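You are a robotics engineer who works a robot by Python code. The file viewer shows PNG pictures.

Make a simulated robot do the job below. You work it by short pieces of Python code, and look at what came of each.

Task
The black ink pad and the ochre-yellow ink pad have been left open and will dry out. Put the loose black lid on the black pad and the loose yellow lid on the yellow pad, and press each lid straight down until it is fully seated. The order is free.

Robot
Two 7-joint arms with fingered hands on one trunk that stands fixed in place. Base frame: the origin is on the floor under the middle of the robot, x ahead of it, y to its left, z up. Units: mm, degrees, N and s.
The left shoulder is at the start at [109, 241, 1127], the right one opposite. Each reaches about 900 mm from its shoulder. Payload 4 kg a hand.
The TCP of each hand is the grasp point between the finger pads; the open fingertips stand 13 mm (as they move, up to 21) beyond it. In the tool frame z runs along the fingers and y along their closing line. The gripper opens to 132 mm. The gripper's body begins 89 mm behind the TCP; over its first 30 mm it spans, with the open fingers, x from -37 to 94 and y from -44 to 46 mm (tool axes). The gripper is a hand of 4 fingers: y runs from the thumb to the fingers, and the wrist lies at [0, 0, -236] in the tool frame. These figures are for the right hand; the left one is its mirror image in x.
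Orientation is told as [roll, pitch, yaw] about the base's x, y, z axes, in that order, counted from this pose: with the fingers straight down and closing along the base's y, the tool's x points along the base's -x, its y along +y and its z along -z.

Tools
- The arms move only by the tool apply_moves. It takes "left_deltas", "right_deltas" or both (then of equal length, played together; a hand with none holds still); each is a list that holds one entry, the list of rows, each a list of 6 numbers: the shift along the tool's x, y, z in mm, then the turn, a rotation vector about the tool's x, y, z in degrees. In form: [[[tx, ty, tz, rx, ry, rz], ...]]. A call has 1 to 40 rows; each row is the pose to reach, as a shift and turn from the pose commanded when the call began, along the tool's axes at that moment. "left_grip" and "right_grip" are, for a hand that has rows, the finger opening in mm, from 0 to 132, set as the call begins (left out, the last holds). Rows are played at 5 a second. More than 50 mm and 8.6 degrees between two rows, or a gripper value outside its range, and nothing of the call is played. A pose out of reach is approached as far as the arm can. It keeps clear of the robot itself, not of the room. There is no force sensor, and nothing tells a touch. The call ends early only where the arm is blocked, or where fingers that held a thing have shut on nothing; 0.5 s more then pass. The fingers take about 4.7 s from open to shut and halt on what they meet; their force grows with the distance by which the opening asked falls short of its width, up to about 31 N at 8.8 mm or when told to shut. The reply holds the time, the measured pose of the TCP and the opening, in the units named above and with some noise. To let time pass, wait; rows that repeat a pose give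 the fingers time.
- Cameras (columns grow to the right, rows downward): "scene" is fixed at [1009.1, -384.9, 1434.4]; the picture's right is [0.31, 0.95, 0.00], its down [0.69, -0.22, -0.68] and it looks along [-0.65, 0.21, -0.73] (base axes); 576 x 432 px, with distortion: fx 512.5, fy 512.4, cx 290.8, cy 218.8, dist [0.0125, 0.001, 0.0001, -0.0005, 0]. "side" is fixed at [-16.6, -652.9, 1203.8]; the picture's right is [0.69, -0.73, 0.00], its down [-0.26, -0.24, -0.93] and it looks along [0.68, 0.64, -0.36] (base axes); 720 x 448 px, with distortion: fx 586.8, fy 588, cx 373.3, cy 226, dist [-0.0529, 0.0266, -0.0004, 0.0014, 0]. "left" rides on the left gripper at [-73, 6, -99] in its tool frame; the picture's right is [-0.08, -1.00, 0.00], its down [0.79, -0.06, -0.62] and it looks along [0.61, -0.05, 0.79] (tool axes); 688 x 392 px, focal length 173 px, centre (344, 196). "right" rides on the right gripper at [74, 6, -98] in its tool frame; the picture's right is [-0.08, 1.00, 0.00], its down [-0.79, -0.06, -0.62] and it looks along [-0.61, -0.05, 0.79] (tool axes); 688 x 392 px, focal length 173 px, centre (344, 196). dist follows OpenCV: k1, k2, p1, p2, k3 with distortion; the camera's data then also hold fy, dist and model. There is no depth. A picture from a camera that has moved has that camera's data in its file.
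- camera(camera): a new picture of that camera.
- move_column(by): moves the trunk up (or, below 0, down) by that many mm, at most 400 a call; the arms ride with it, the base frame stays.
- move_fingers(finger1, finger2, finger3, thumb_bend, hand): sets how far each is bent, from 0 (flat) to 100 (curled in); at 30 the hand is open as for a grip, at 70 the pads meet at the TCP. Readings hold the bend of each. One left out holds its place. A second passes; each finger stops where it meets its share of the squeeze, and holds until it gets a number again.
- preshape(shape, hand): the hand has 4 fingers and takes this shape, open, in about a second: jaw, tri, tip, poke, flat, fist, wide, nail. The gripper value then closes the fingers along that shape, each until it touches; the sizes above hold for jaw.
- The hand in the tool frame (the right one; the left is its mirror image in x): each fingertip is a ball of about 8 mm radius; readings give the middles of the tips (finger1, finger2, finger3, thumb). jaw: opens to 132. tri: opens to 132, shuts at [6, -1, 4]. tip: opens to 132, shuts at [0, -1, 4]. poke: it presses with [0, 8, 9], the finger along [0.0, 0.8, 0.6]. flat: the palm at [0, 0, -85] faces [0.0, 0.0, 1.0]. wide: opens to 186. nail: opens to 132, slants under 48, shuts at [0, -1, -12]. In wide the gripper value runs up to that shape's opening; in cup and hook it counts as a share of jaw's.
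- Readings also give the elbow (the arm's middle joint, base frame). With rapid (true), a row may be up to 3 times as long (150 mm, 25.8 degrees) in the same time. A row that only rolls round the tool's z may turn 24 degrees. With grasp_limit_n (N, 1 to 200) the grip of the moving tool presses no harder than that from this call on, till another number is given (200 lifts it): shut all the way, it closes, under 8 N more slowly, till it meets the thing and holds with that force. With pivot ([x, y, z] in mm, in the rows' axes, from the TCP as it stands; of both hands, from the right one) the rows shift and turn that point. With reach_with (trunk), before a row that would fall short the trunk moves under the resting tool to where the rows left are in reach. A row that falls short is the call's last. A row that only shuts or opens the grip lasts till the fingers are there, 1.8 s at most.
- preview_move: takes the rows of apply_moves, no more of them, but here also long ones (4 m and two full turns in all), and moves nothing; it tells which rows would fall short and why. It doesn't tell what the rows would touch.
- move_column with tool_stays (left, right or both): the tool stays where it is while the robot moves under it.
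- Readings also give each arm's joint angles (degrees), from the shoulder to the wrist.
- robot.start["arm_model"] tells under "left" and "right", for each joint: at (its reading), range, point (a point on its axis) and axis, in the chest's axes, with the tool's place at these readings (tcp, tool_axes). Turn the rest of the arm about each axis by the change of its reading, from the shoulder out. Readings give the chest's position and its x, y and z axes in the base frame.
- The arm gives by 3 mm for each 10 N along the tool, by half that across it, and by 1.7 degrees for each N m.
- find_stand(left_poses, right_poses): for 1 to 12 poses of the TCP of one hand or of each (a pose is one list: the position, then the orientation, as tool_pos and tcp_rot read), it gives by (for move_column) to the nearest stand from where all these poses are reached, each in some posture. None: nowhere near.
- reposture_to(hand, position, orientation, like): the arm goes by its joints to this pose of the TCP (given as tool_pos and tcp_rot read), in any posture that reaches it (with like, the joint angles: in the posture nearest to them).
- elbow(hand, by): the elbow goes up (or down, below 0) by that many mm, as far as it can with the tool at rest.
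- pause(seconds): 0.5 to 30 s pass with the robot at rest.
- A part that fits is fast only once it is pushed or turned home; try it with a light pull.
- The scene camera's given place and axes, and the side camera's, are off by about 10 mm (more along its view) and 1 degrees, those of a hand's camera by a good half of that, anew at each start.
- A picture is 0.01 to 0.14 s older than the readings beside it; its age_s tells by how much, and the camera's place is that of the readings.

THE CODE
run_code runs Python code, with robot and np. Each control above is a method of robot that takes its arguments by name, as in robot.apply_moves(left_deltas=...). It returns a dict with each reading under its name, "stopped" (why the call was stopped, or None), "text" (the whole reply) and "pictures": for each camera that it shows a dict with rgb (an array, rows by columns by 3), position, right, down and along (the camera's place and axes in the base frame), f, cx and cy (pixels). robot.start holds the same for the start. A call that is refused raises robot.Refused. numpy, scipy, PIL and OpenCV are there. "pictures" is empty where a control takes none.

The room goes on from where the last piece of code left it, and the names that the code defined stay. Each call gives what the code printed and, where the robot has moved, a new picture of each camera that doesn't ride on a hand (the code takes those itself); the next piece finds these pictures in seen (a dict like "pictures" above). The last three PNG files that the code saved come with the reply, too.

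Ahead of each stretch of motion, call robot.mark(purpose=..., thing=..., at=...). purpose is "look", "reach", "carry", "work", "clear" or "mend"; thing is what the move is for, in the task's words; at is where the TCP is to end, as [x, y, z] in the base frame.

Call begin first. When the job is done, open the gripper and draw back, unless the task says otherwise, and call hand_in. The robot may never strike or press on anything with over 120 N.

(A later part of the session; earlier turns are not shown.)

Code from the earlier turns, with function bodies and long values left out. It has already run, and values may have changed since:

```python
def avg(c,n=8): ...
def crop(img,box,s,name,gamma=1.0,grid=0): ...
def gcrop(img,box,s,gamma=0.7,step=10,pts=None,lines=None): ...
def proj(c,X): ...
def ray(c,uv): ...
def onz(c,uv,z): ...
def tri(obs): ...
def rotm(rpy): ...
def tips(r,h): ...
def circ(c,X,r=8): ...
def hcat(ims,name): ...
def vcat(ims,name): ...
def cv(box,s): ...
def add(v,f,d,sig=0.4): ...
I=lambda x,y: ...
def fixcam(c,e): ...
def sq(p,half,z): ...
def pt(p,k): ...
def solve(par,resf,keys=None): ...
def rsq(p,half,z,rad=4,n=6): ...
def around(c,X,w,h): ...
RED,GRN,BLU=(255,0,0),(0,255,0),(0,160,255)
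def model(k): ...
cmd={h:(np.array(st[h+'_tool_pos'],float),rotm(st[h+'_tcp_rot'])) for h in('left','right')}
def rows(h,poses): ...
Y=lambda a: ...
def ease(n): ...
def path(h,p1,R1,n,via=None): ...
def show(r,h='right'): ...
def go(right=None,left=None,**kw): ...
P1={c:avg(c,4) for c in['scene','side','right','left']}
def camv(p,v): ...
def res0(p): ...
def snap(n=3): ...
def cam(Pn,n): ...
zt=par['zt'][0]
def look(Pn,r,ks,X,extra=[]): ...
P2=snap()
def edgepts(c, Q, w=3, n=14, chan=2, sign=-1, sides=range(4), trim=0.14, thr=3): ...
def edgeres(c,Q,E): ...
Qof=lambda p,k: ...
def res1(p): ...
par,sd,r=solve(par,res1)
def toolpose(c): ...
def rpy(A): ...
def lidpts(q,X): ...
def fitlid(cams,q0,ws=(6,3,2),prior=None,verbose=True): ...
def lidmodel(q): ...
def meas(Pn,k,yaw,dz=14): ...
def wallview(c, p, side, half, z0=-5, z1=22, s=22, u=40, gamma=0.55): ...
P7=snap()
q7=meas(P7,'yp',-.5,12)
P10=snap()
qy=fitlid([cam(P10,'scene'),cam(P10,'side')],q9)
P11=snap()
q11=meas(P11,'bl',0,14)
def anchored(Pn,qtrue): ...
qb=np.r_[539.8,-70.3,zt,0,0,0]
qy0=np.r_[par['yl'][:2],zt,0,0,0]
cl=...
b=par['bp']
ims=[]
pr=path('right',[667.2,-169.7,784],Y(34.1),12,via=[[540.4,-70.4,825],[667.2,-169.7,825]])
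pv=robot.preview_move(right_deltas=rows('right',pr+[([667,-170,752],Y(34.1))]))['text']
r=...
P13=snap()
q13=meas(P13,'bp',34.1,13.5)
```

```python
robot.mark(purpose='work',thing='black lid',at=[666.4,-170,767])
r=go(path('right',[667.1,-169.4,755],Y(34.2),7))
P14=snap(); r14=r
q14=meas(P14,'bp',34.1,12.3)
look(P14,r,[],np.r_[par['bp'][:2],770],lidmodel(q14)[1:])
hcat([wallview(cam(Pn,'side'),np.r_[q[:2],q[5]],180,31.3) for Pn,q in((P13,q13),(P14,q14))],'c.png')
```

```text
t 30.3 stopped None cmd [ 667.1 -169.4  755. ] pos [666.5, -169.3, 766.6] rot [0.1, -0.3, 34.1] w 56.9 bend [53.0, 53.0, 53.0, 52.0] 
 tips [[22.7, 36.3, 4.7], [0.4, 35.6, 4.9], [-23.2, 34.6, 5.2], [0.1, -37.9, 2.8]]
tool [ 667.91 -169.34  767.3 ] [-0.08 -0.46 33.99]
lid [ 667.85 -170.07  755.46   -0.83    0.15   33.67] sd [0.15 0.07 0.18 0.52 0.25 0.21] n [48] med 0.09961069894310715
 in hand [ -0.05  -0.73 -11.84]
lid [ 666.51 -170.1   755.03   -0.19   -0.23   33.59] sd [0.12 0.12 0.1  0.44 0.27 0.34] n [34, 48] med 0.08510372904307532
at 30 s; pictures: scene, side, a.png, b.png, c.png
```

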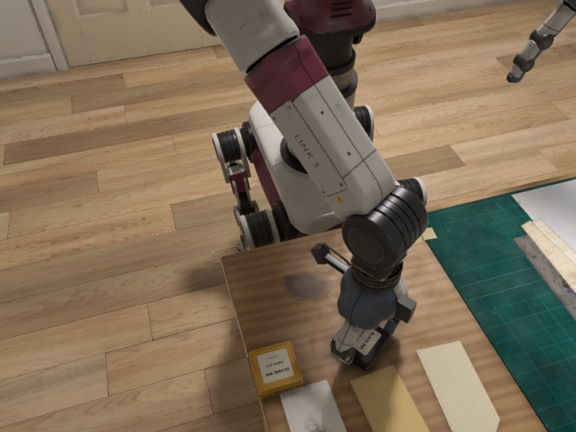

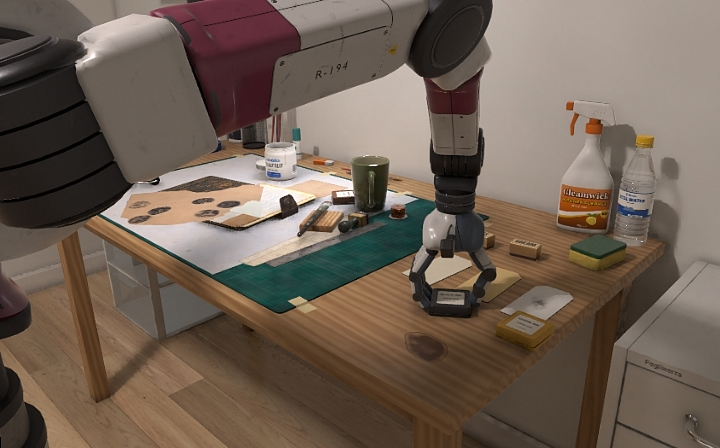

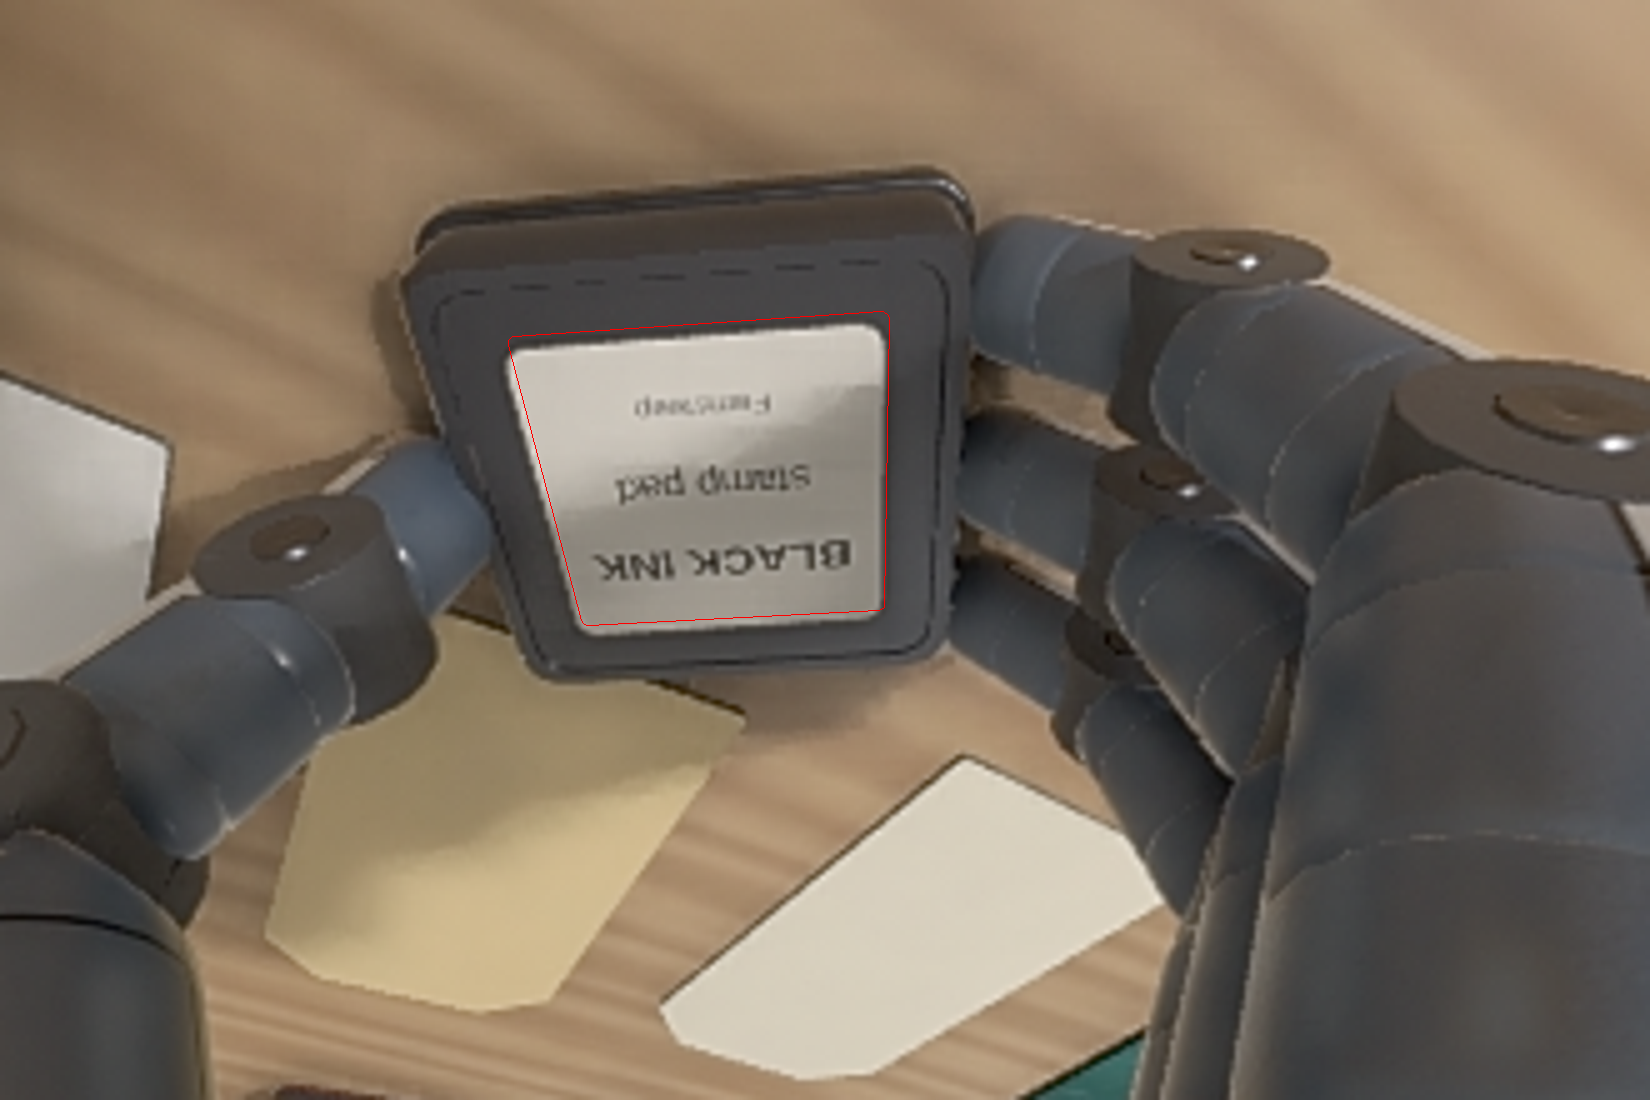

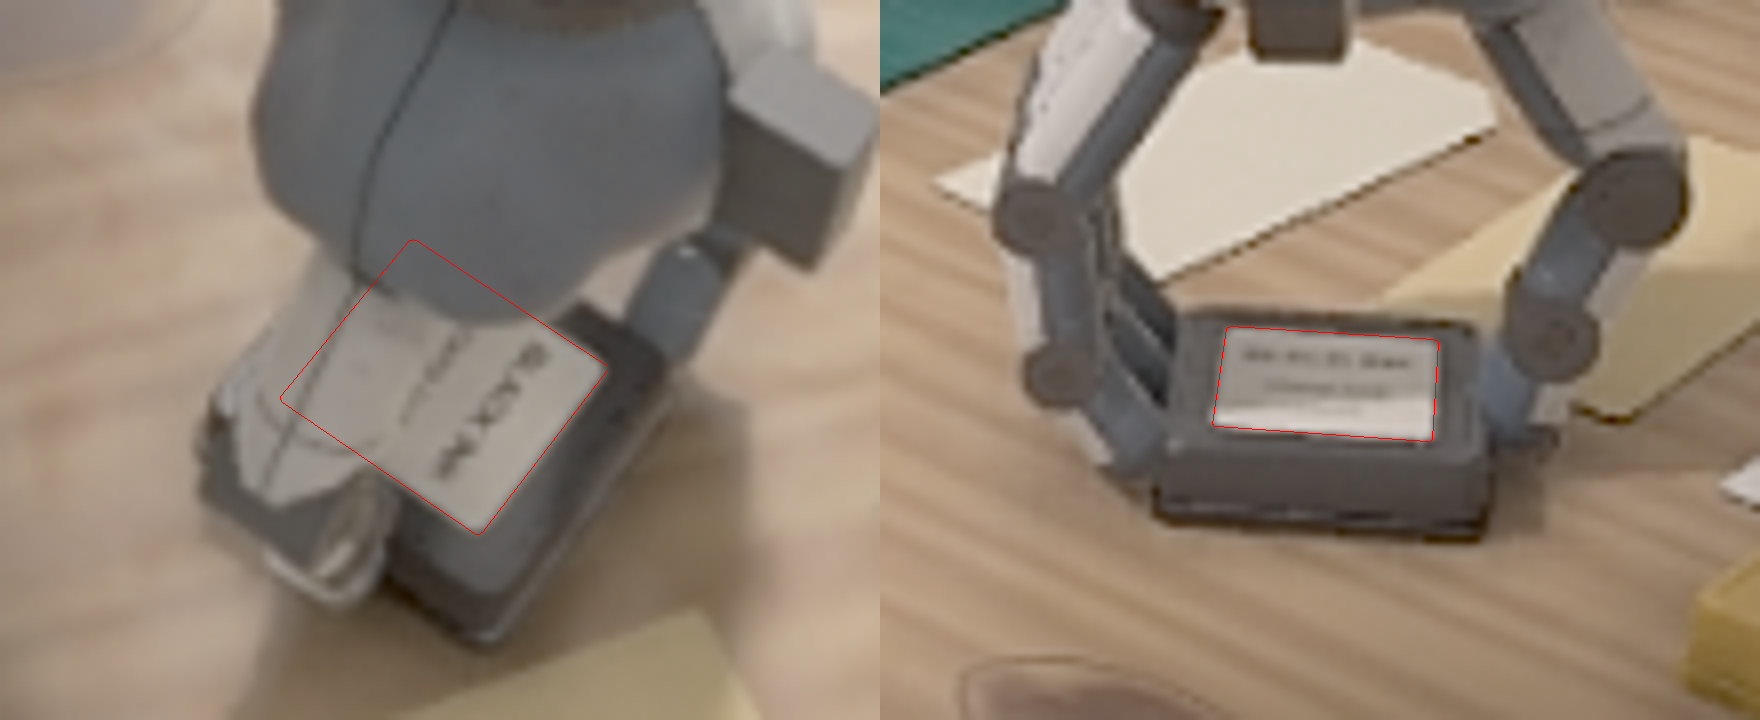

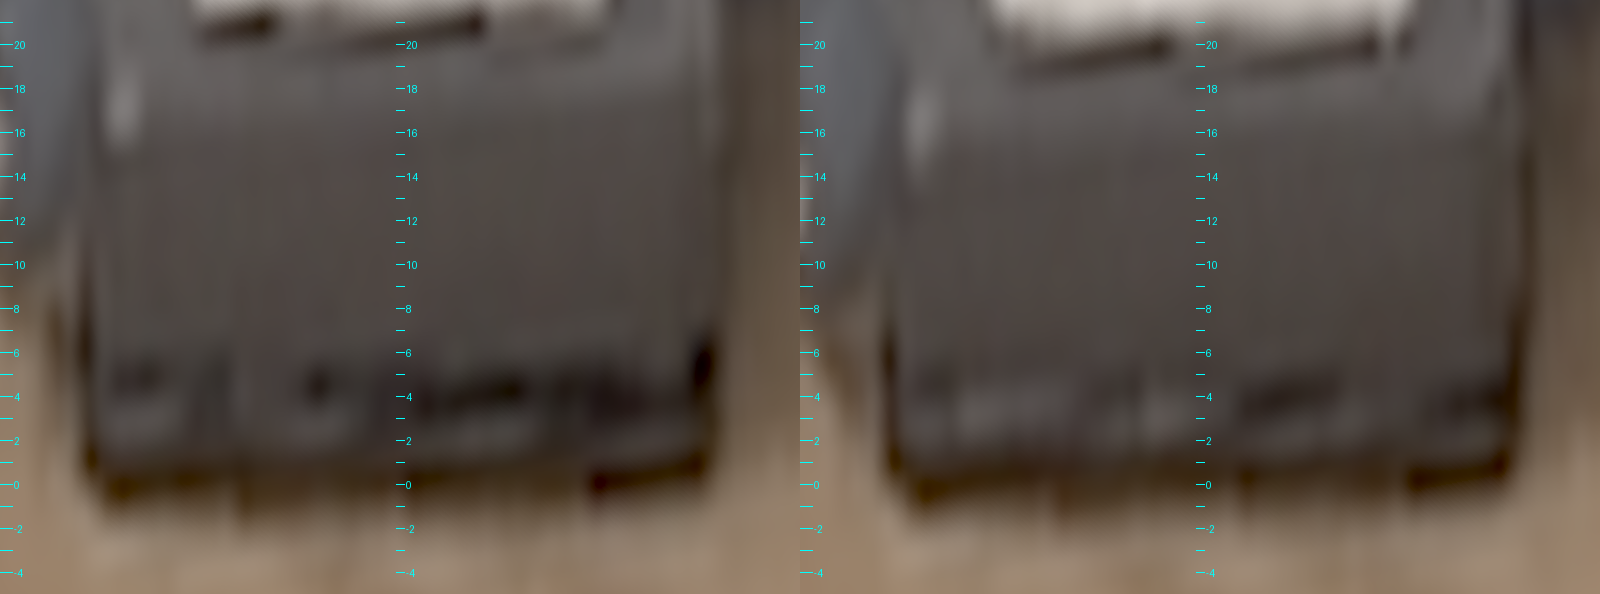

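```python
robot.mark(purpose='work',thing='black lid',at=[666.4,-170,773])
r=go(path('right',[667.5,-169.4,774],Y(34.2),6))
P15=snap(); r15=r
q15=meas(P15,'bp',34.1,13.5)
look(P15,r,[],np.r_[par['bp'][:2],770],model('bp')[:1])
hcat([wallview(cam(Pn,'side'),np.r_[q[:2],q[5]],180,31.3) for Pn,q in((P14,q14),(P15,q15))],'c.png')
```

```text
t 31.9 stopped None cmd [ 667.5 -169.4  774. ] pos [667.8, -168.8, 772.6] rot [0.0, 0.0, 34.1] w 57.0 bend [53.0, 53.0, 53.0, 52.0] 
 tips [[23.1, 36.2, 4.4], [0.4, 35.6, 4.9], [-23.2, 34.6, 5.2], [0.1, -37.9, 2.8]]
tool [ 667.55 -168.24  774.02] [-0.07 -0.01 34.  ]
lid [ 667.56 -168.8   760.56   -0.58    0.24   33.74] sd [0.14 0.07 0.18 0.55 0.25 0.22] n [48] med 0.09132282639069539
 in hand [  0.    -0.56 -13.46]
lid [ 667.21 -170.18  759.72   -0.18   -0.2    33.9 ] sd [0.11 0.11 0.1  0.45 0.26 0.35] n [35, 48] med 0.09366336413916909
at 32 s; pictures: scene, side, a.png, b.png, c.png
```

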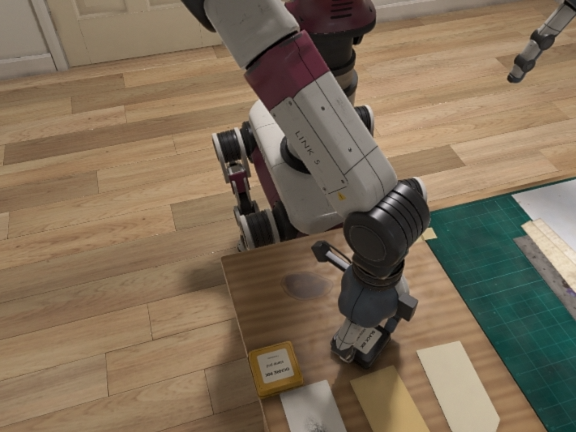

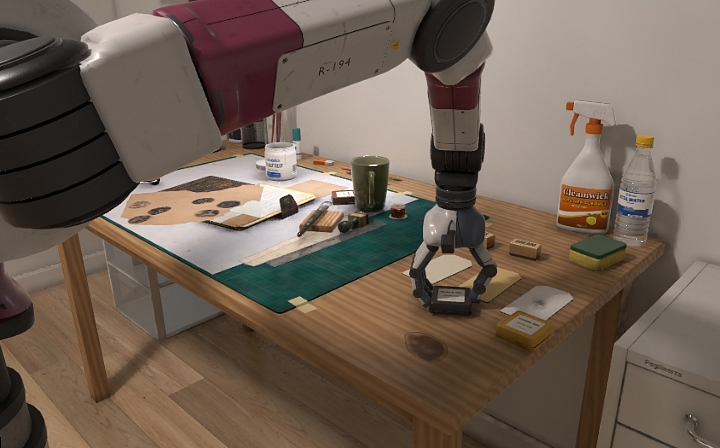

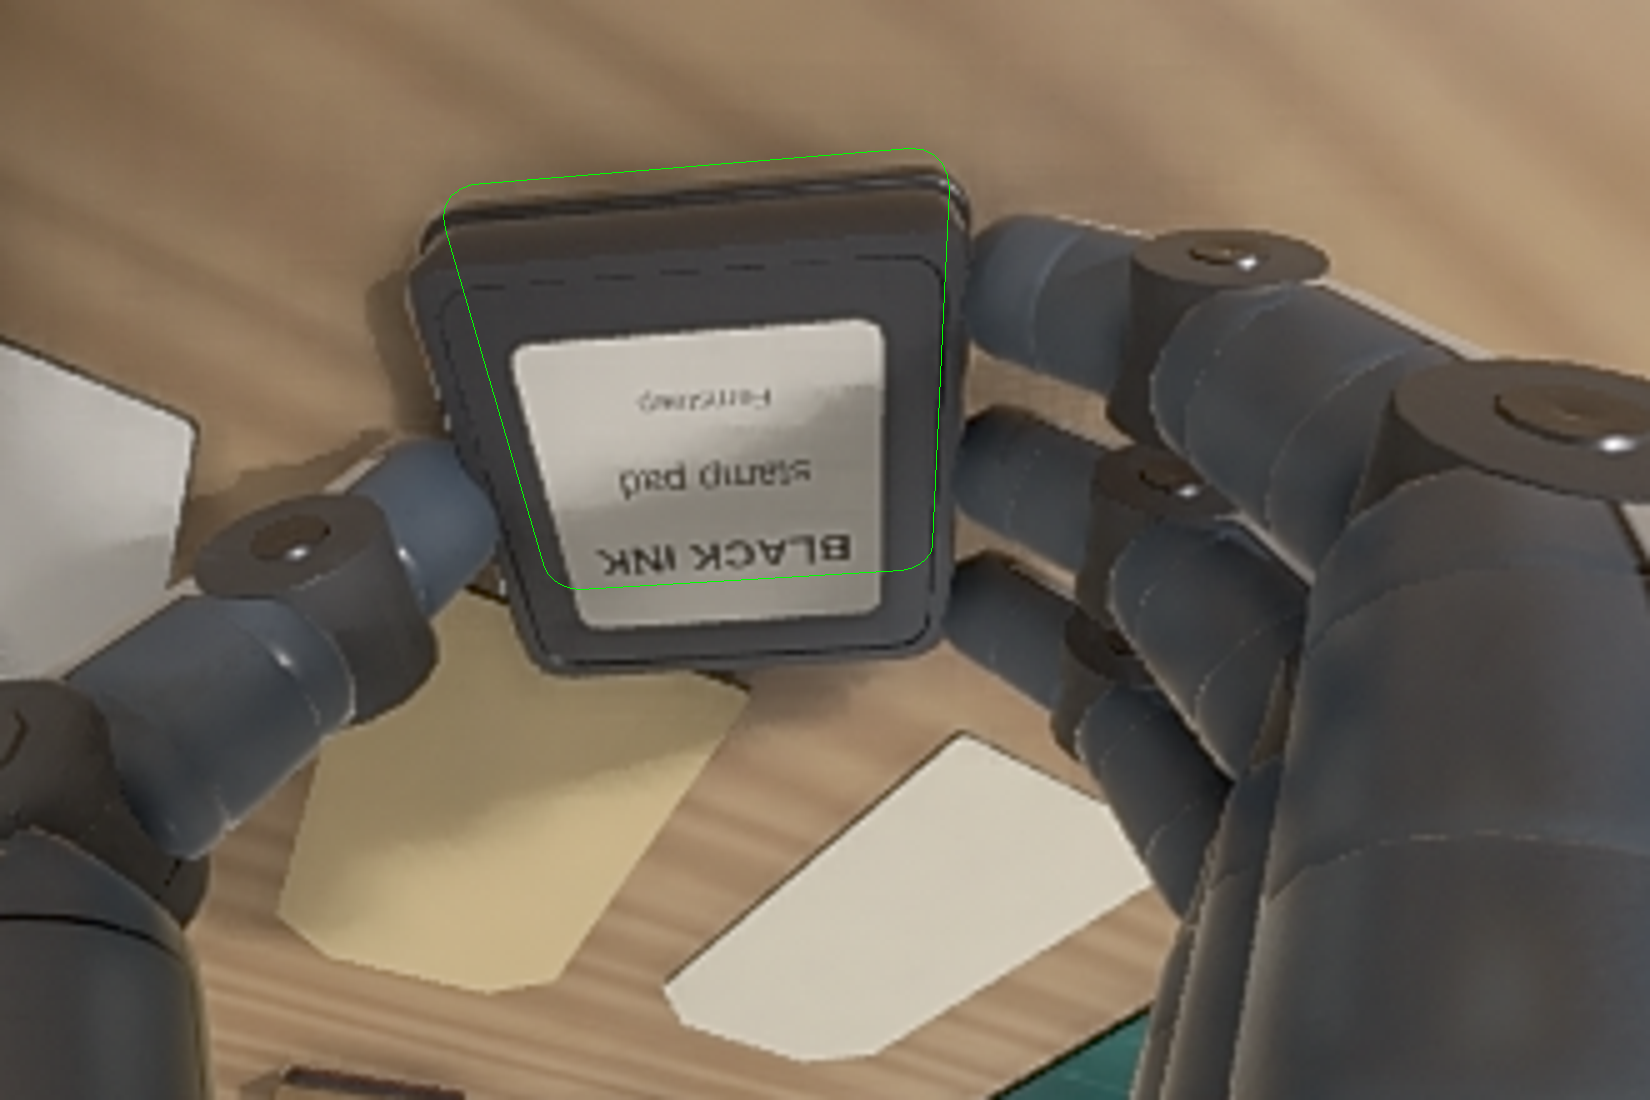

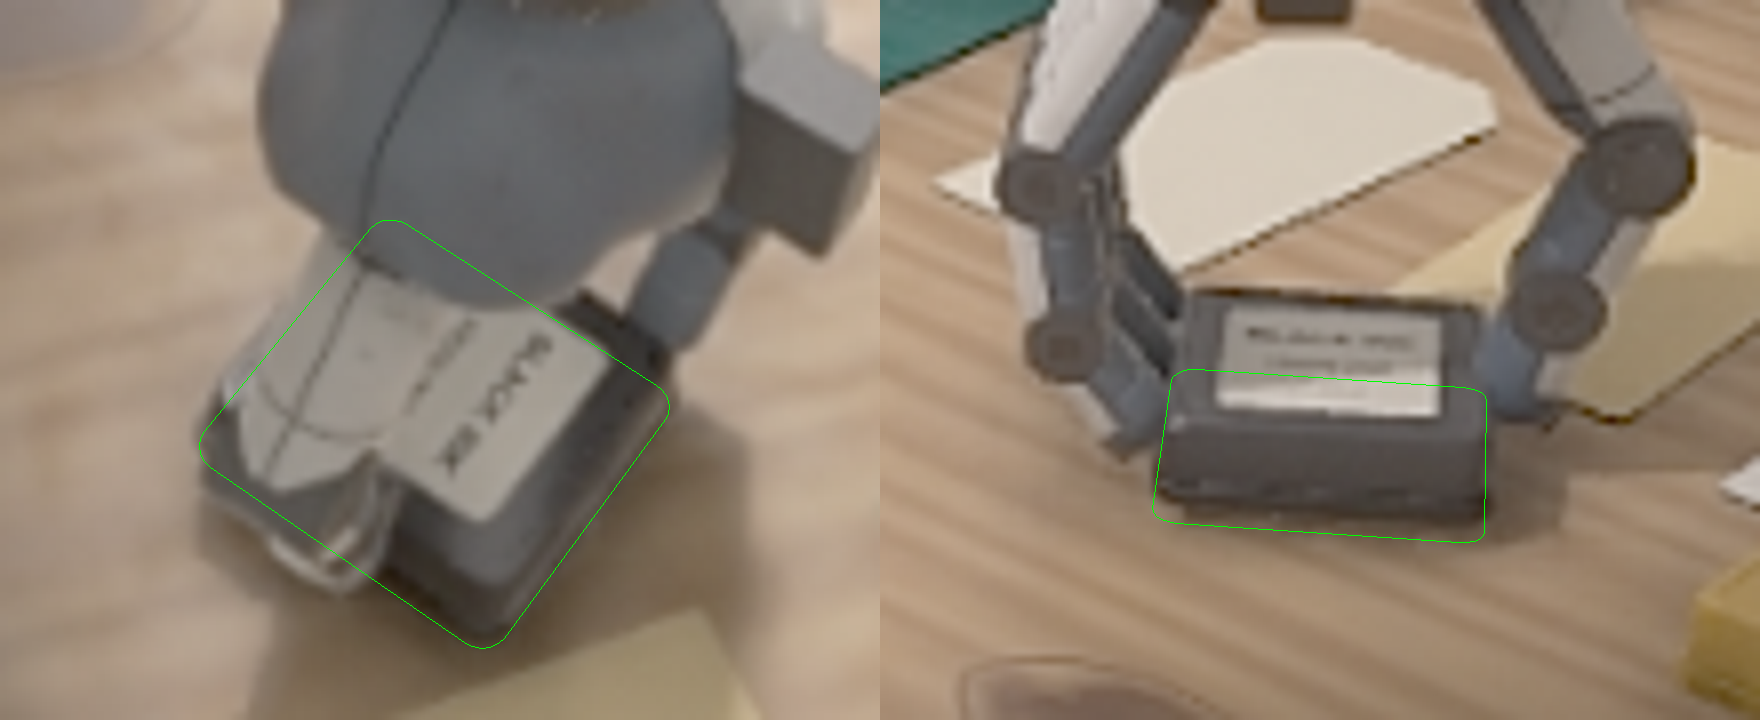

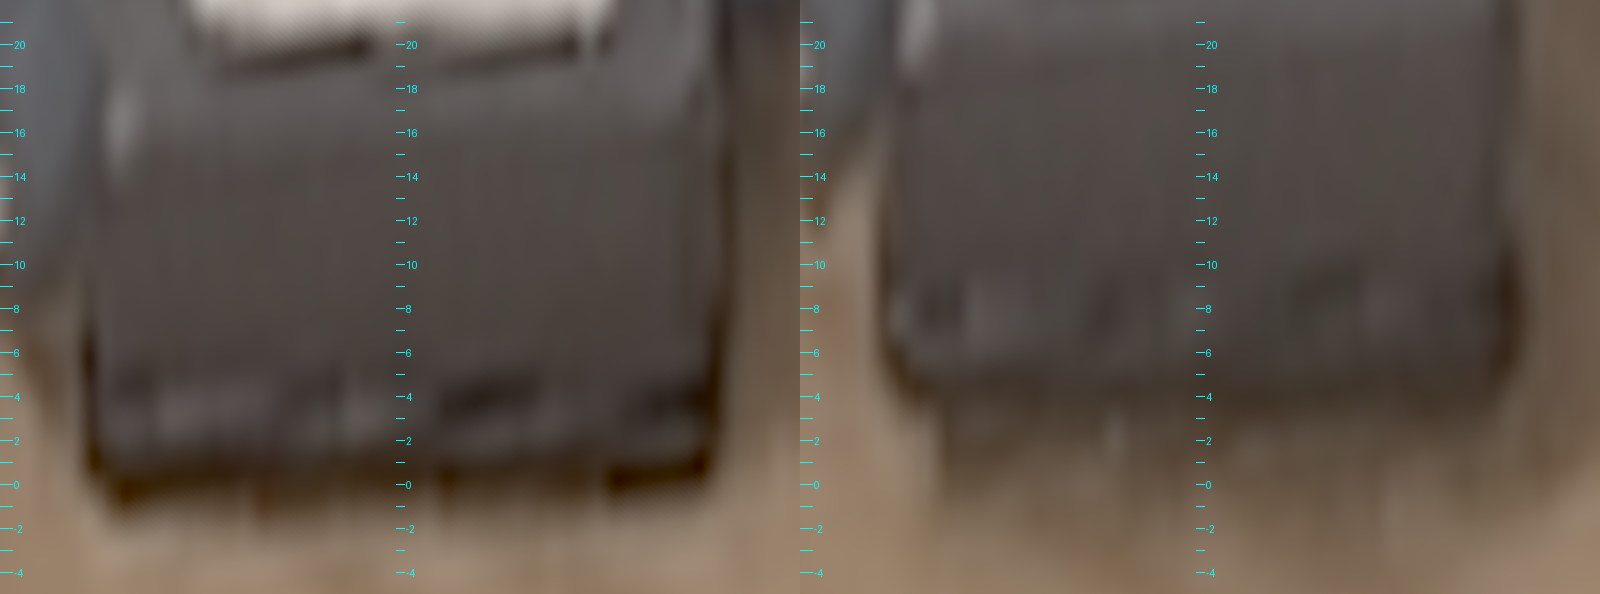

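```python
robot.mark(purpose='work',thing='black lid',at=[666.4,-170,768])
r=go(path('right',[667.2,-169.4,768.4],Y(34.2),3))
robot.mark(purpose='clear',thing='black lid',at=[560,-210,920])
r=go([cmd['right']],right_grip=80)
if r['right_width']>72:
    r=go(path('right',[560,-210,920],Y(34.2),10,via=[[667.2,-169.4,840],[650,-176,890]]),right_grip=132)
P16=snap(4)
for q in(q14,qy): fitlid([cam(P16,'scene'),cam(P16,'side')],q)
gcrop(P16['scene']['rgbf'],(230,295,430,425),7,step=0).save('a.png')
gcrop(P16['side']['rgbf'],(395,245,585,365),8,step=0).save('b.png')
```

```text
t 32.8 stopped None cmd [ 667.2 -169.4  768.4] pos [666.8, -170.6, 768.4] rot [0.1, 0.0, 34.1] w 57.0 bend [53.0, 53.0, 53.0, 52.0] 
 tips [[23.1, 36.2, 4.4], [0.4, 35.6, 4.9], [-23.2, 34.6, 5.2], [0.1, -37.9, 2.8]]
t 34.0 stopped None cmd [ 667.2 -169.4  768.4] pos [667.7, -169.6, 767.6] rot [0.0, 0.1, 34.1] w 77.6 bend [46.0, 46.0, 46.0, 47.0] 
 tips [[23.3, 47.9, 5.3], [0.7, 47.4, 5.2], [-22.5, 47.4, 4.7], [-0.2, -49.1, 3.3]]
t 36.4 stopped None cmd [ 560. -210.  920.] pos [559.2, -210.9, 919.9] rot [0.0, 0.0, 34.1] w 131.7 bend [30.0, 30.0, 30.0, 26.0] 
 tips [[23.0, 74.4, 5.0], [0.2, 74.1, 4.7], [-23.3, 74.5, 5.3], [0.5, -76.0, 3.6]]
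lid [ 665.6  -170.24  755.25    0.02   -0.13   33.89] sd [0.09 0.09 0.09 0.35 0.26 0.28] n [48, 48] med 0.09173681109945515
lid [ 671.71 -299.66  755.44   -0.25    0.44   -0.65] sd [0.08 0.08 0.07 0.26 0.22 0.27] n [48, 48] med 0.020115625874767895
at 36 s; pictures: scene, side, a.png, b.png
```

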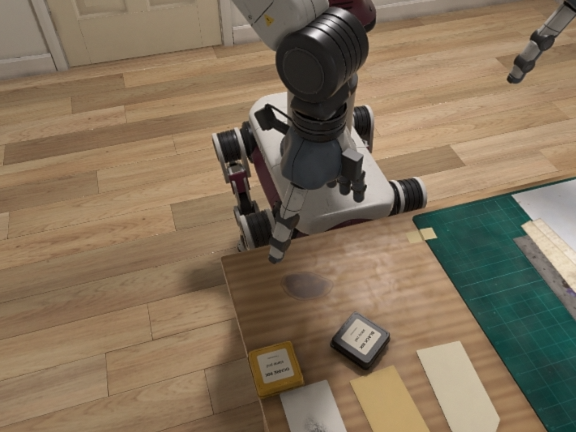

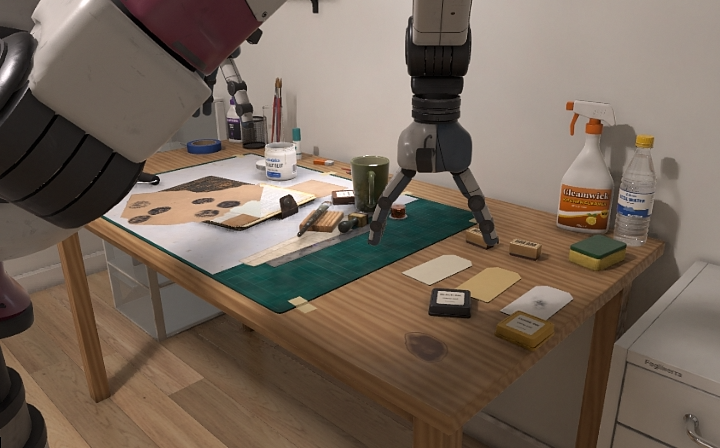

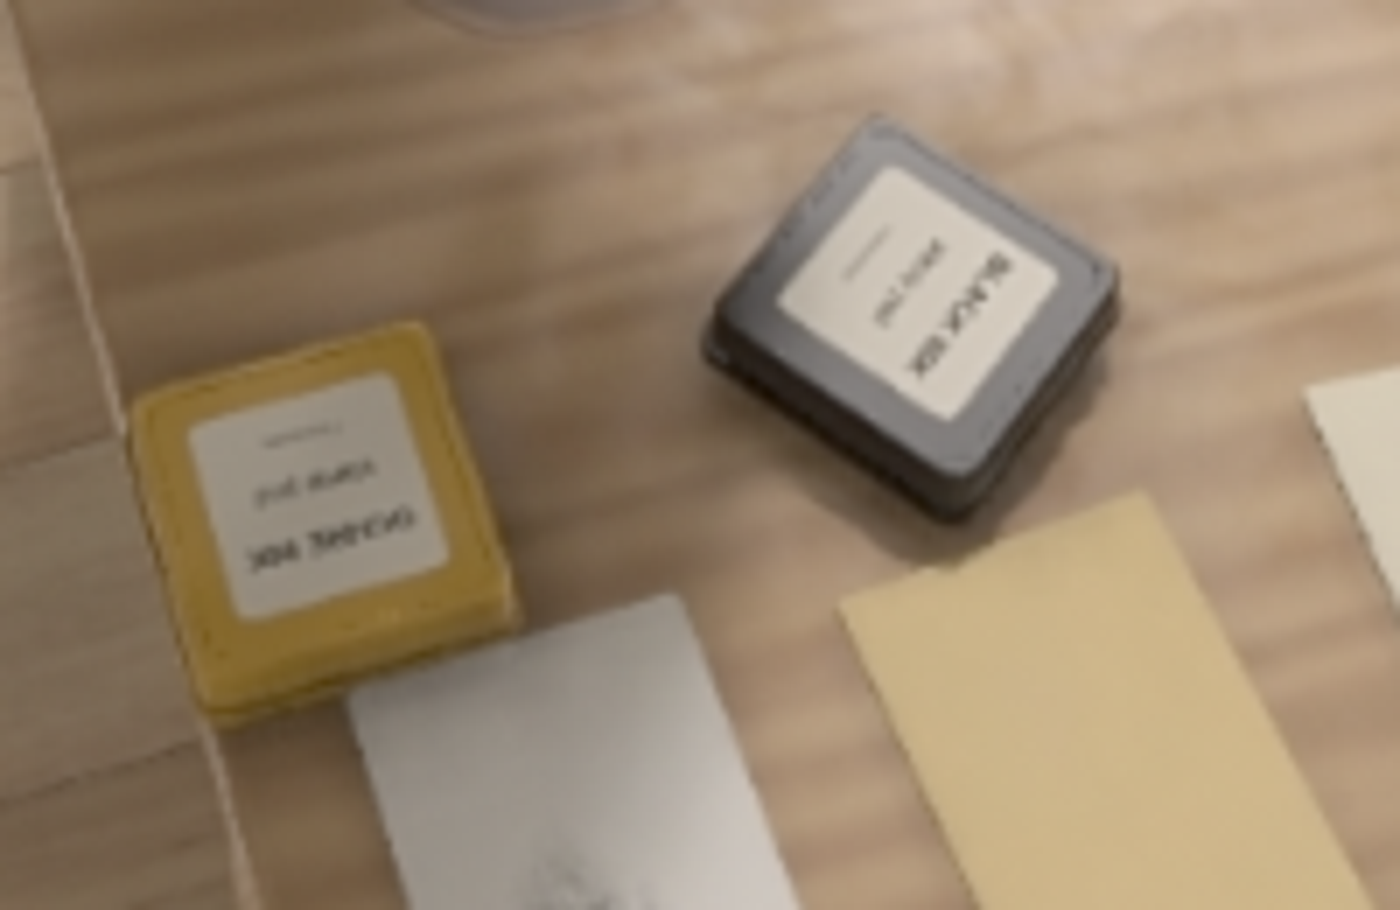

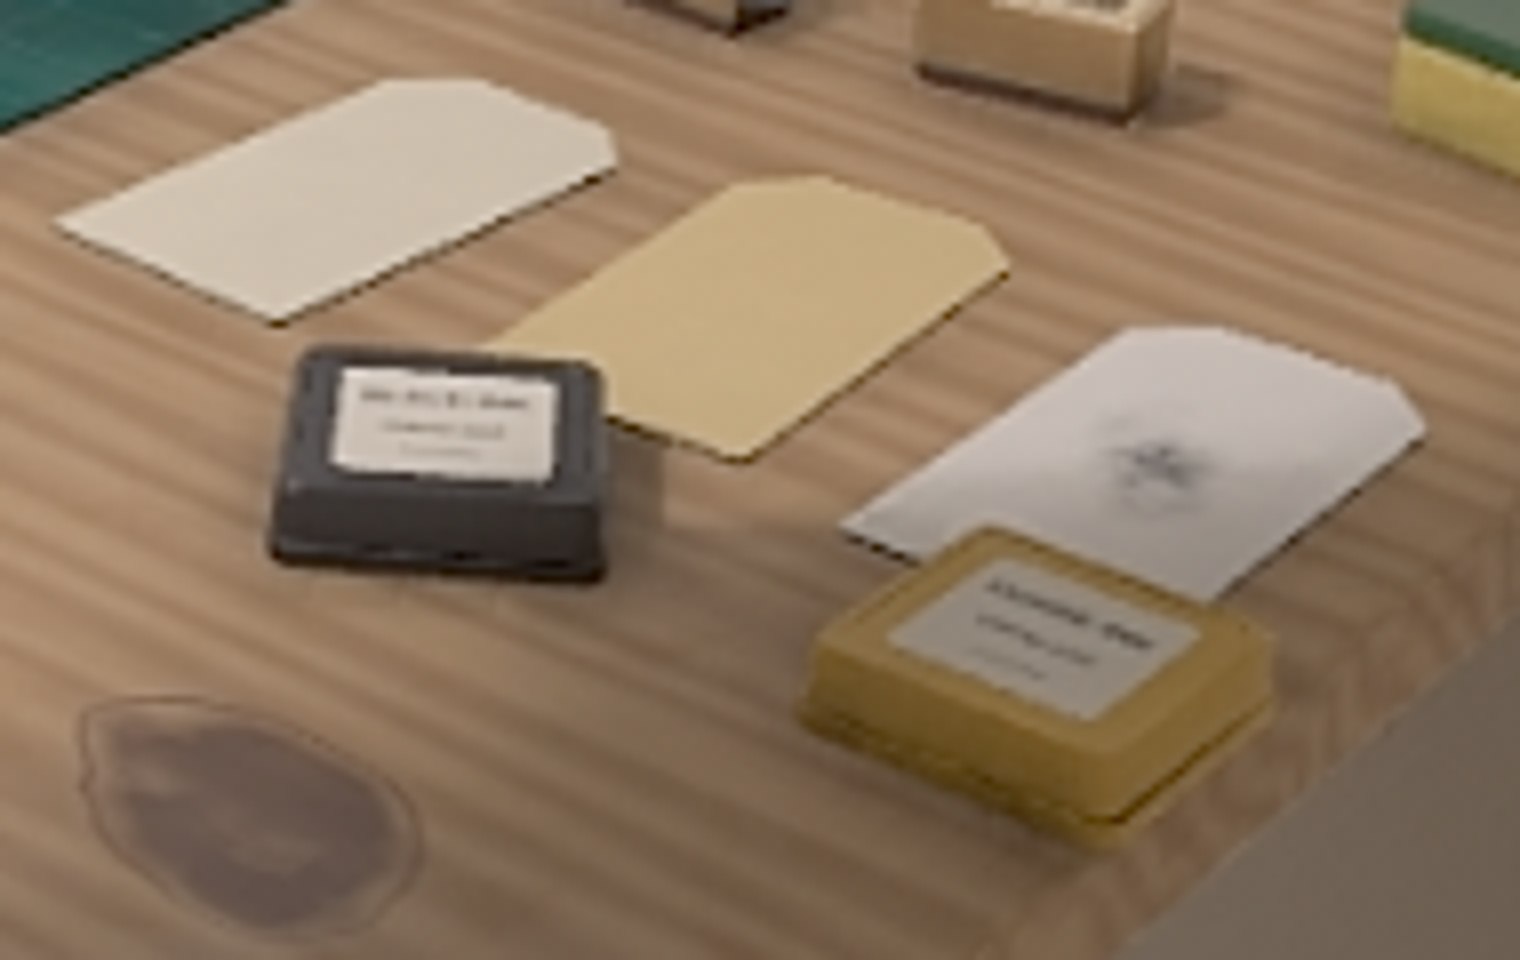

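Request:
hand_in()

```text
Handed in.
```

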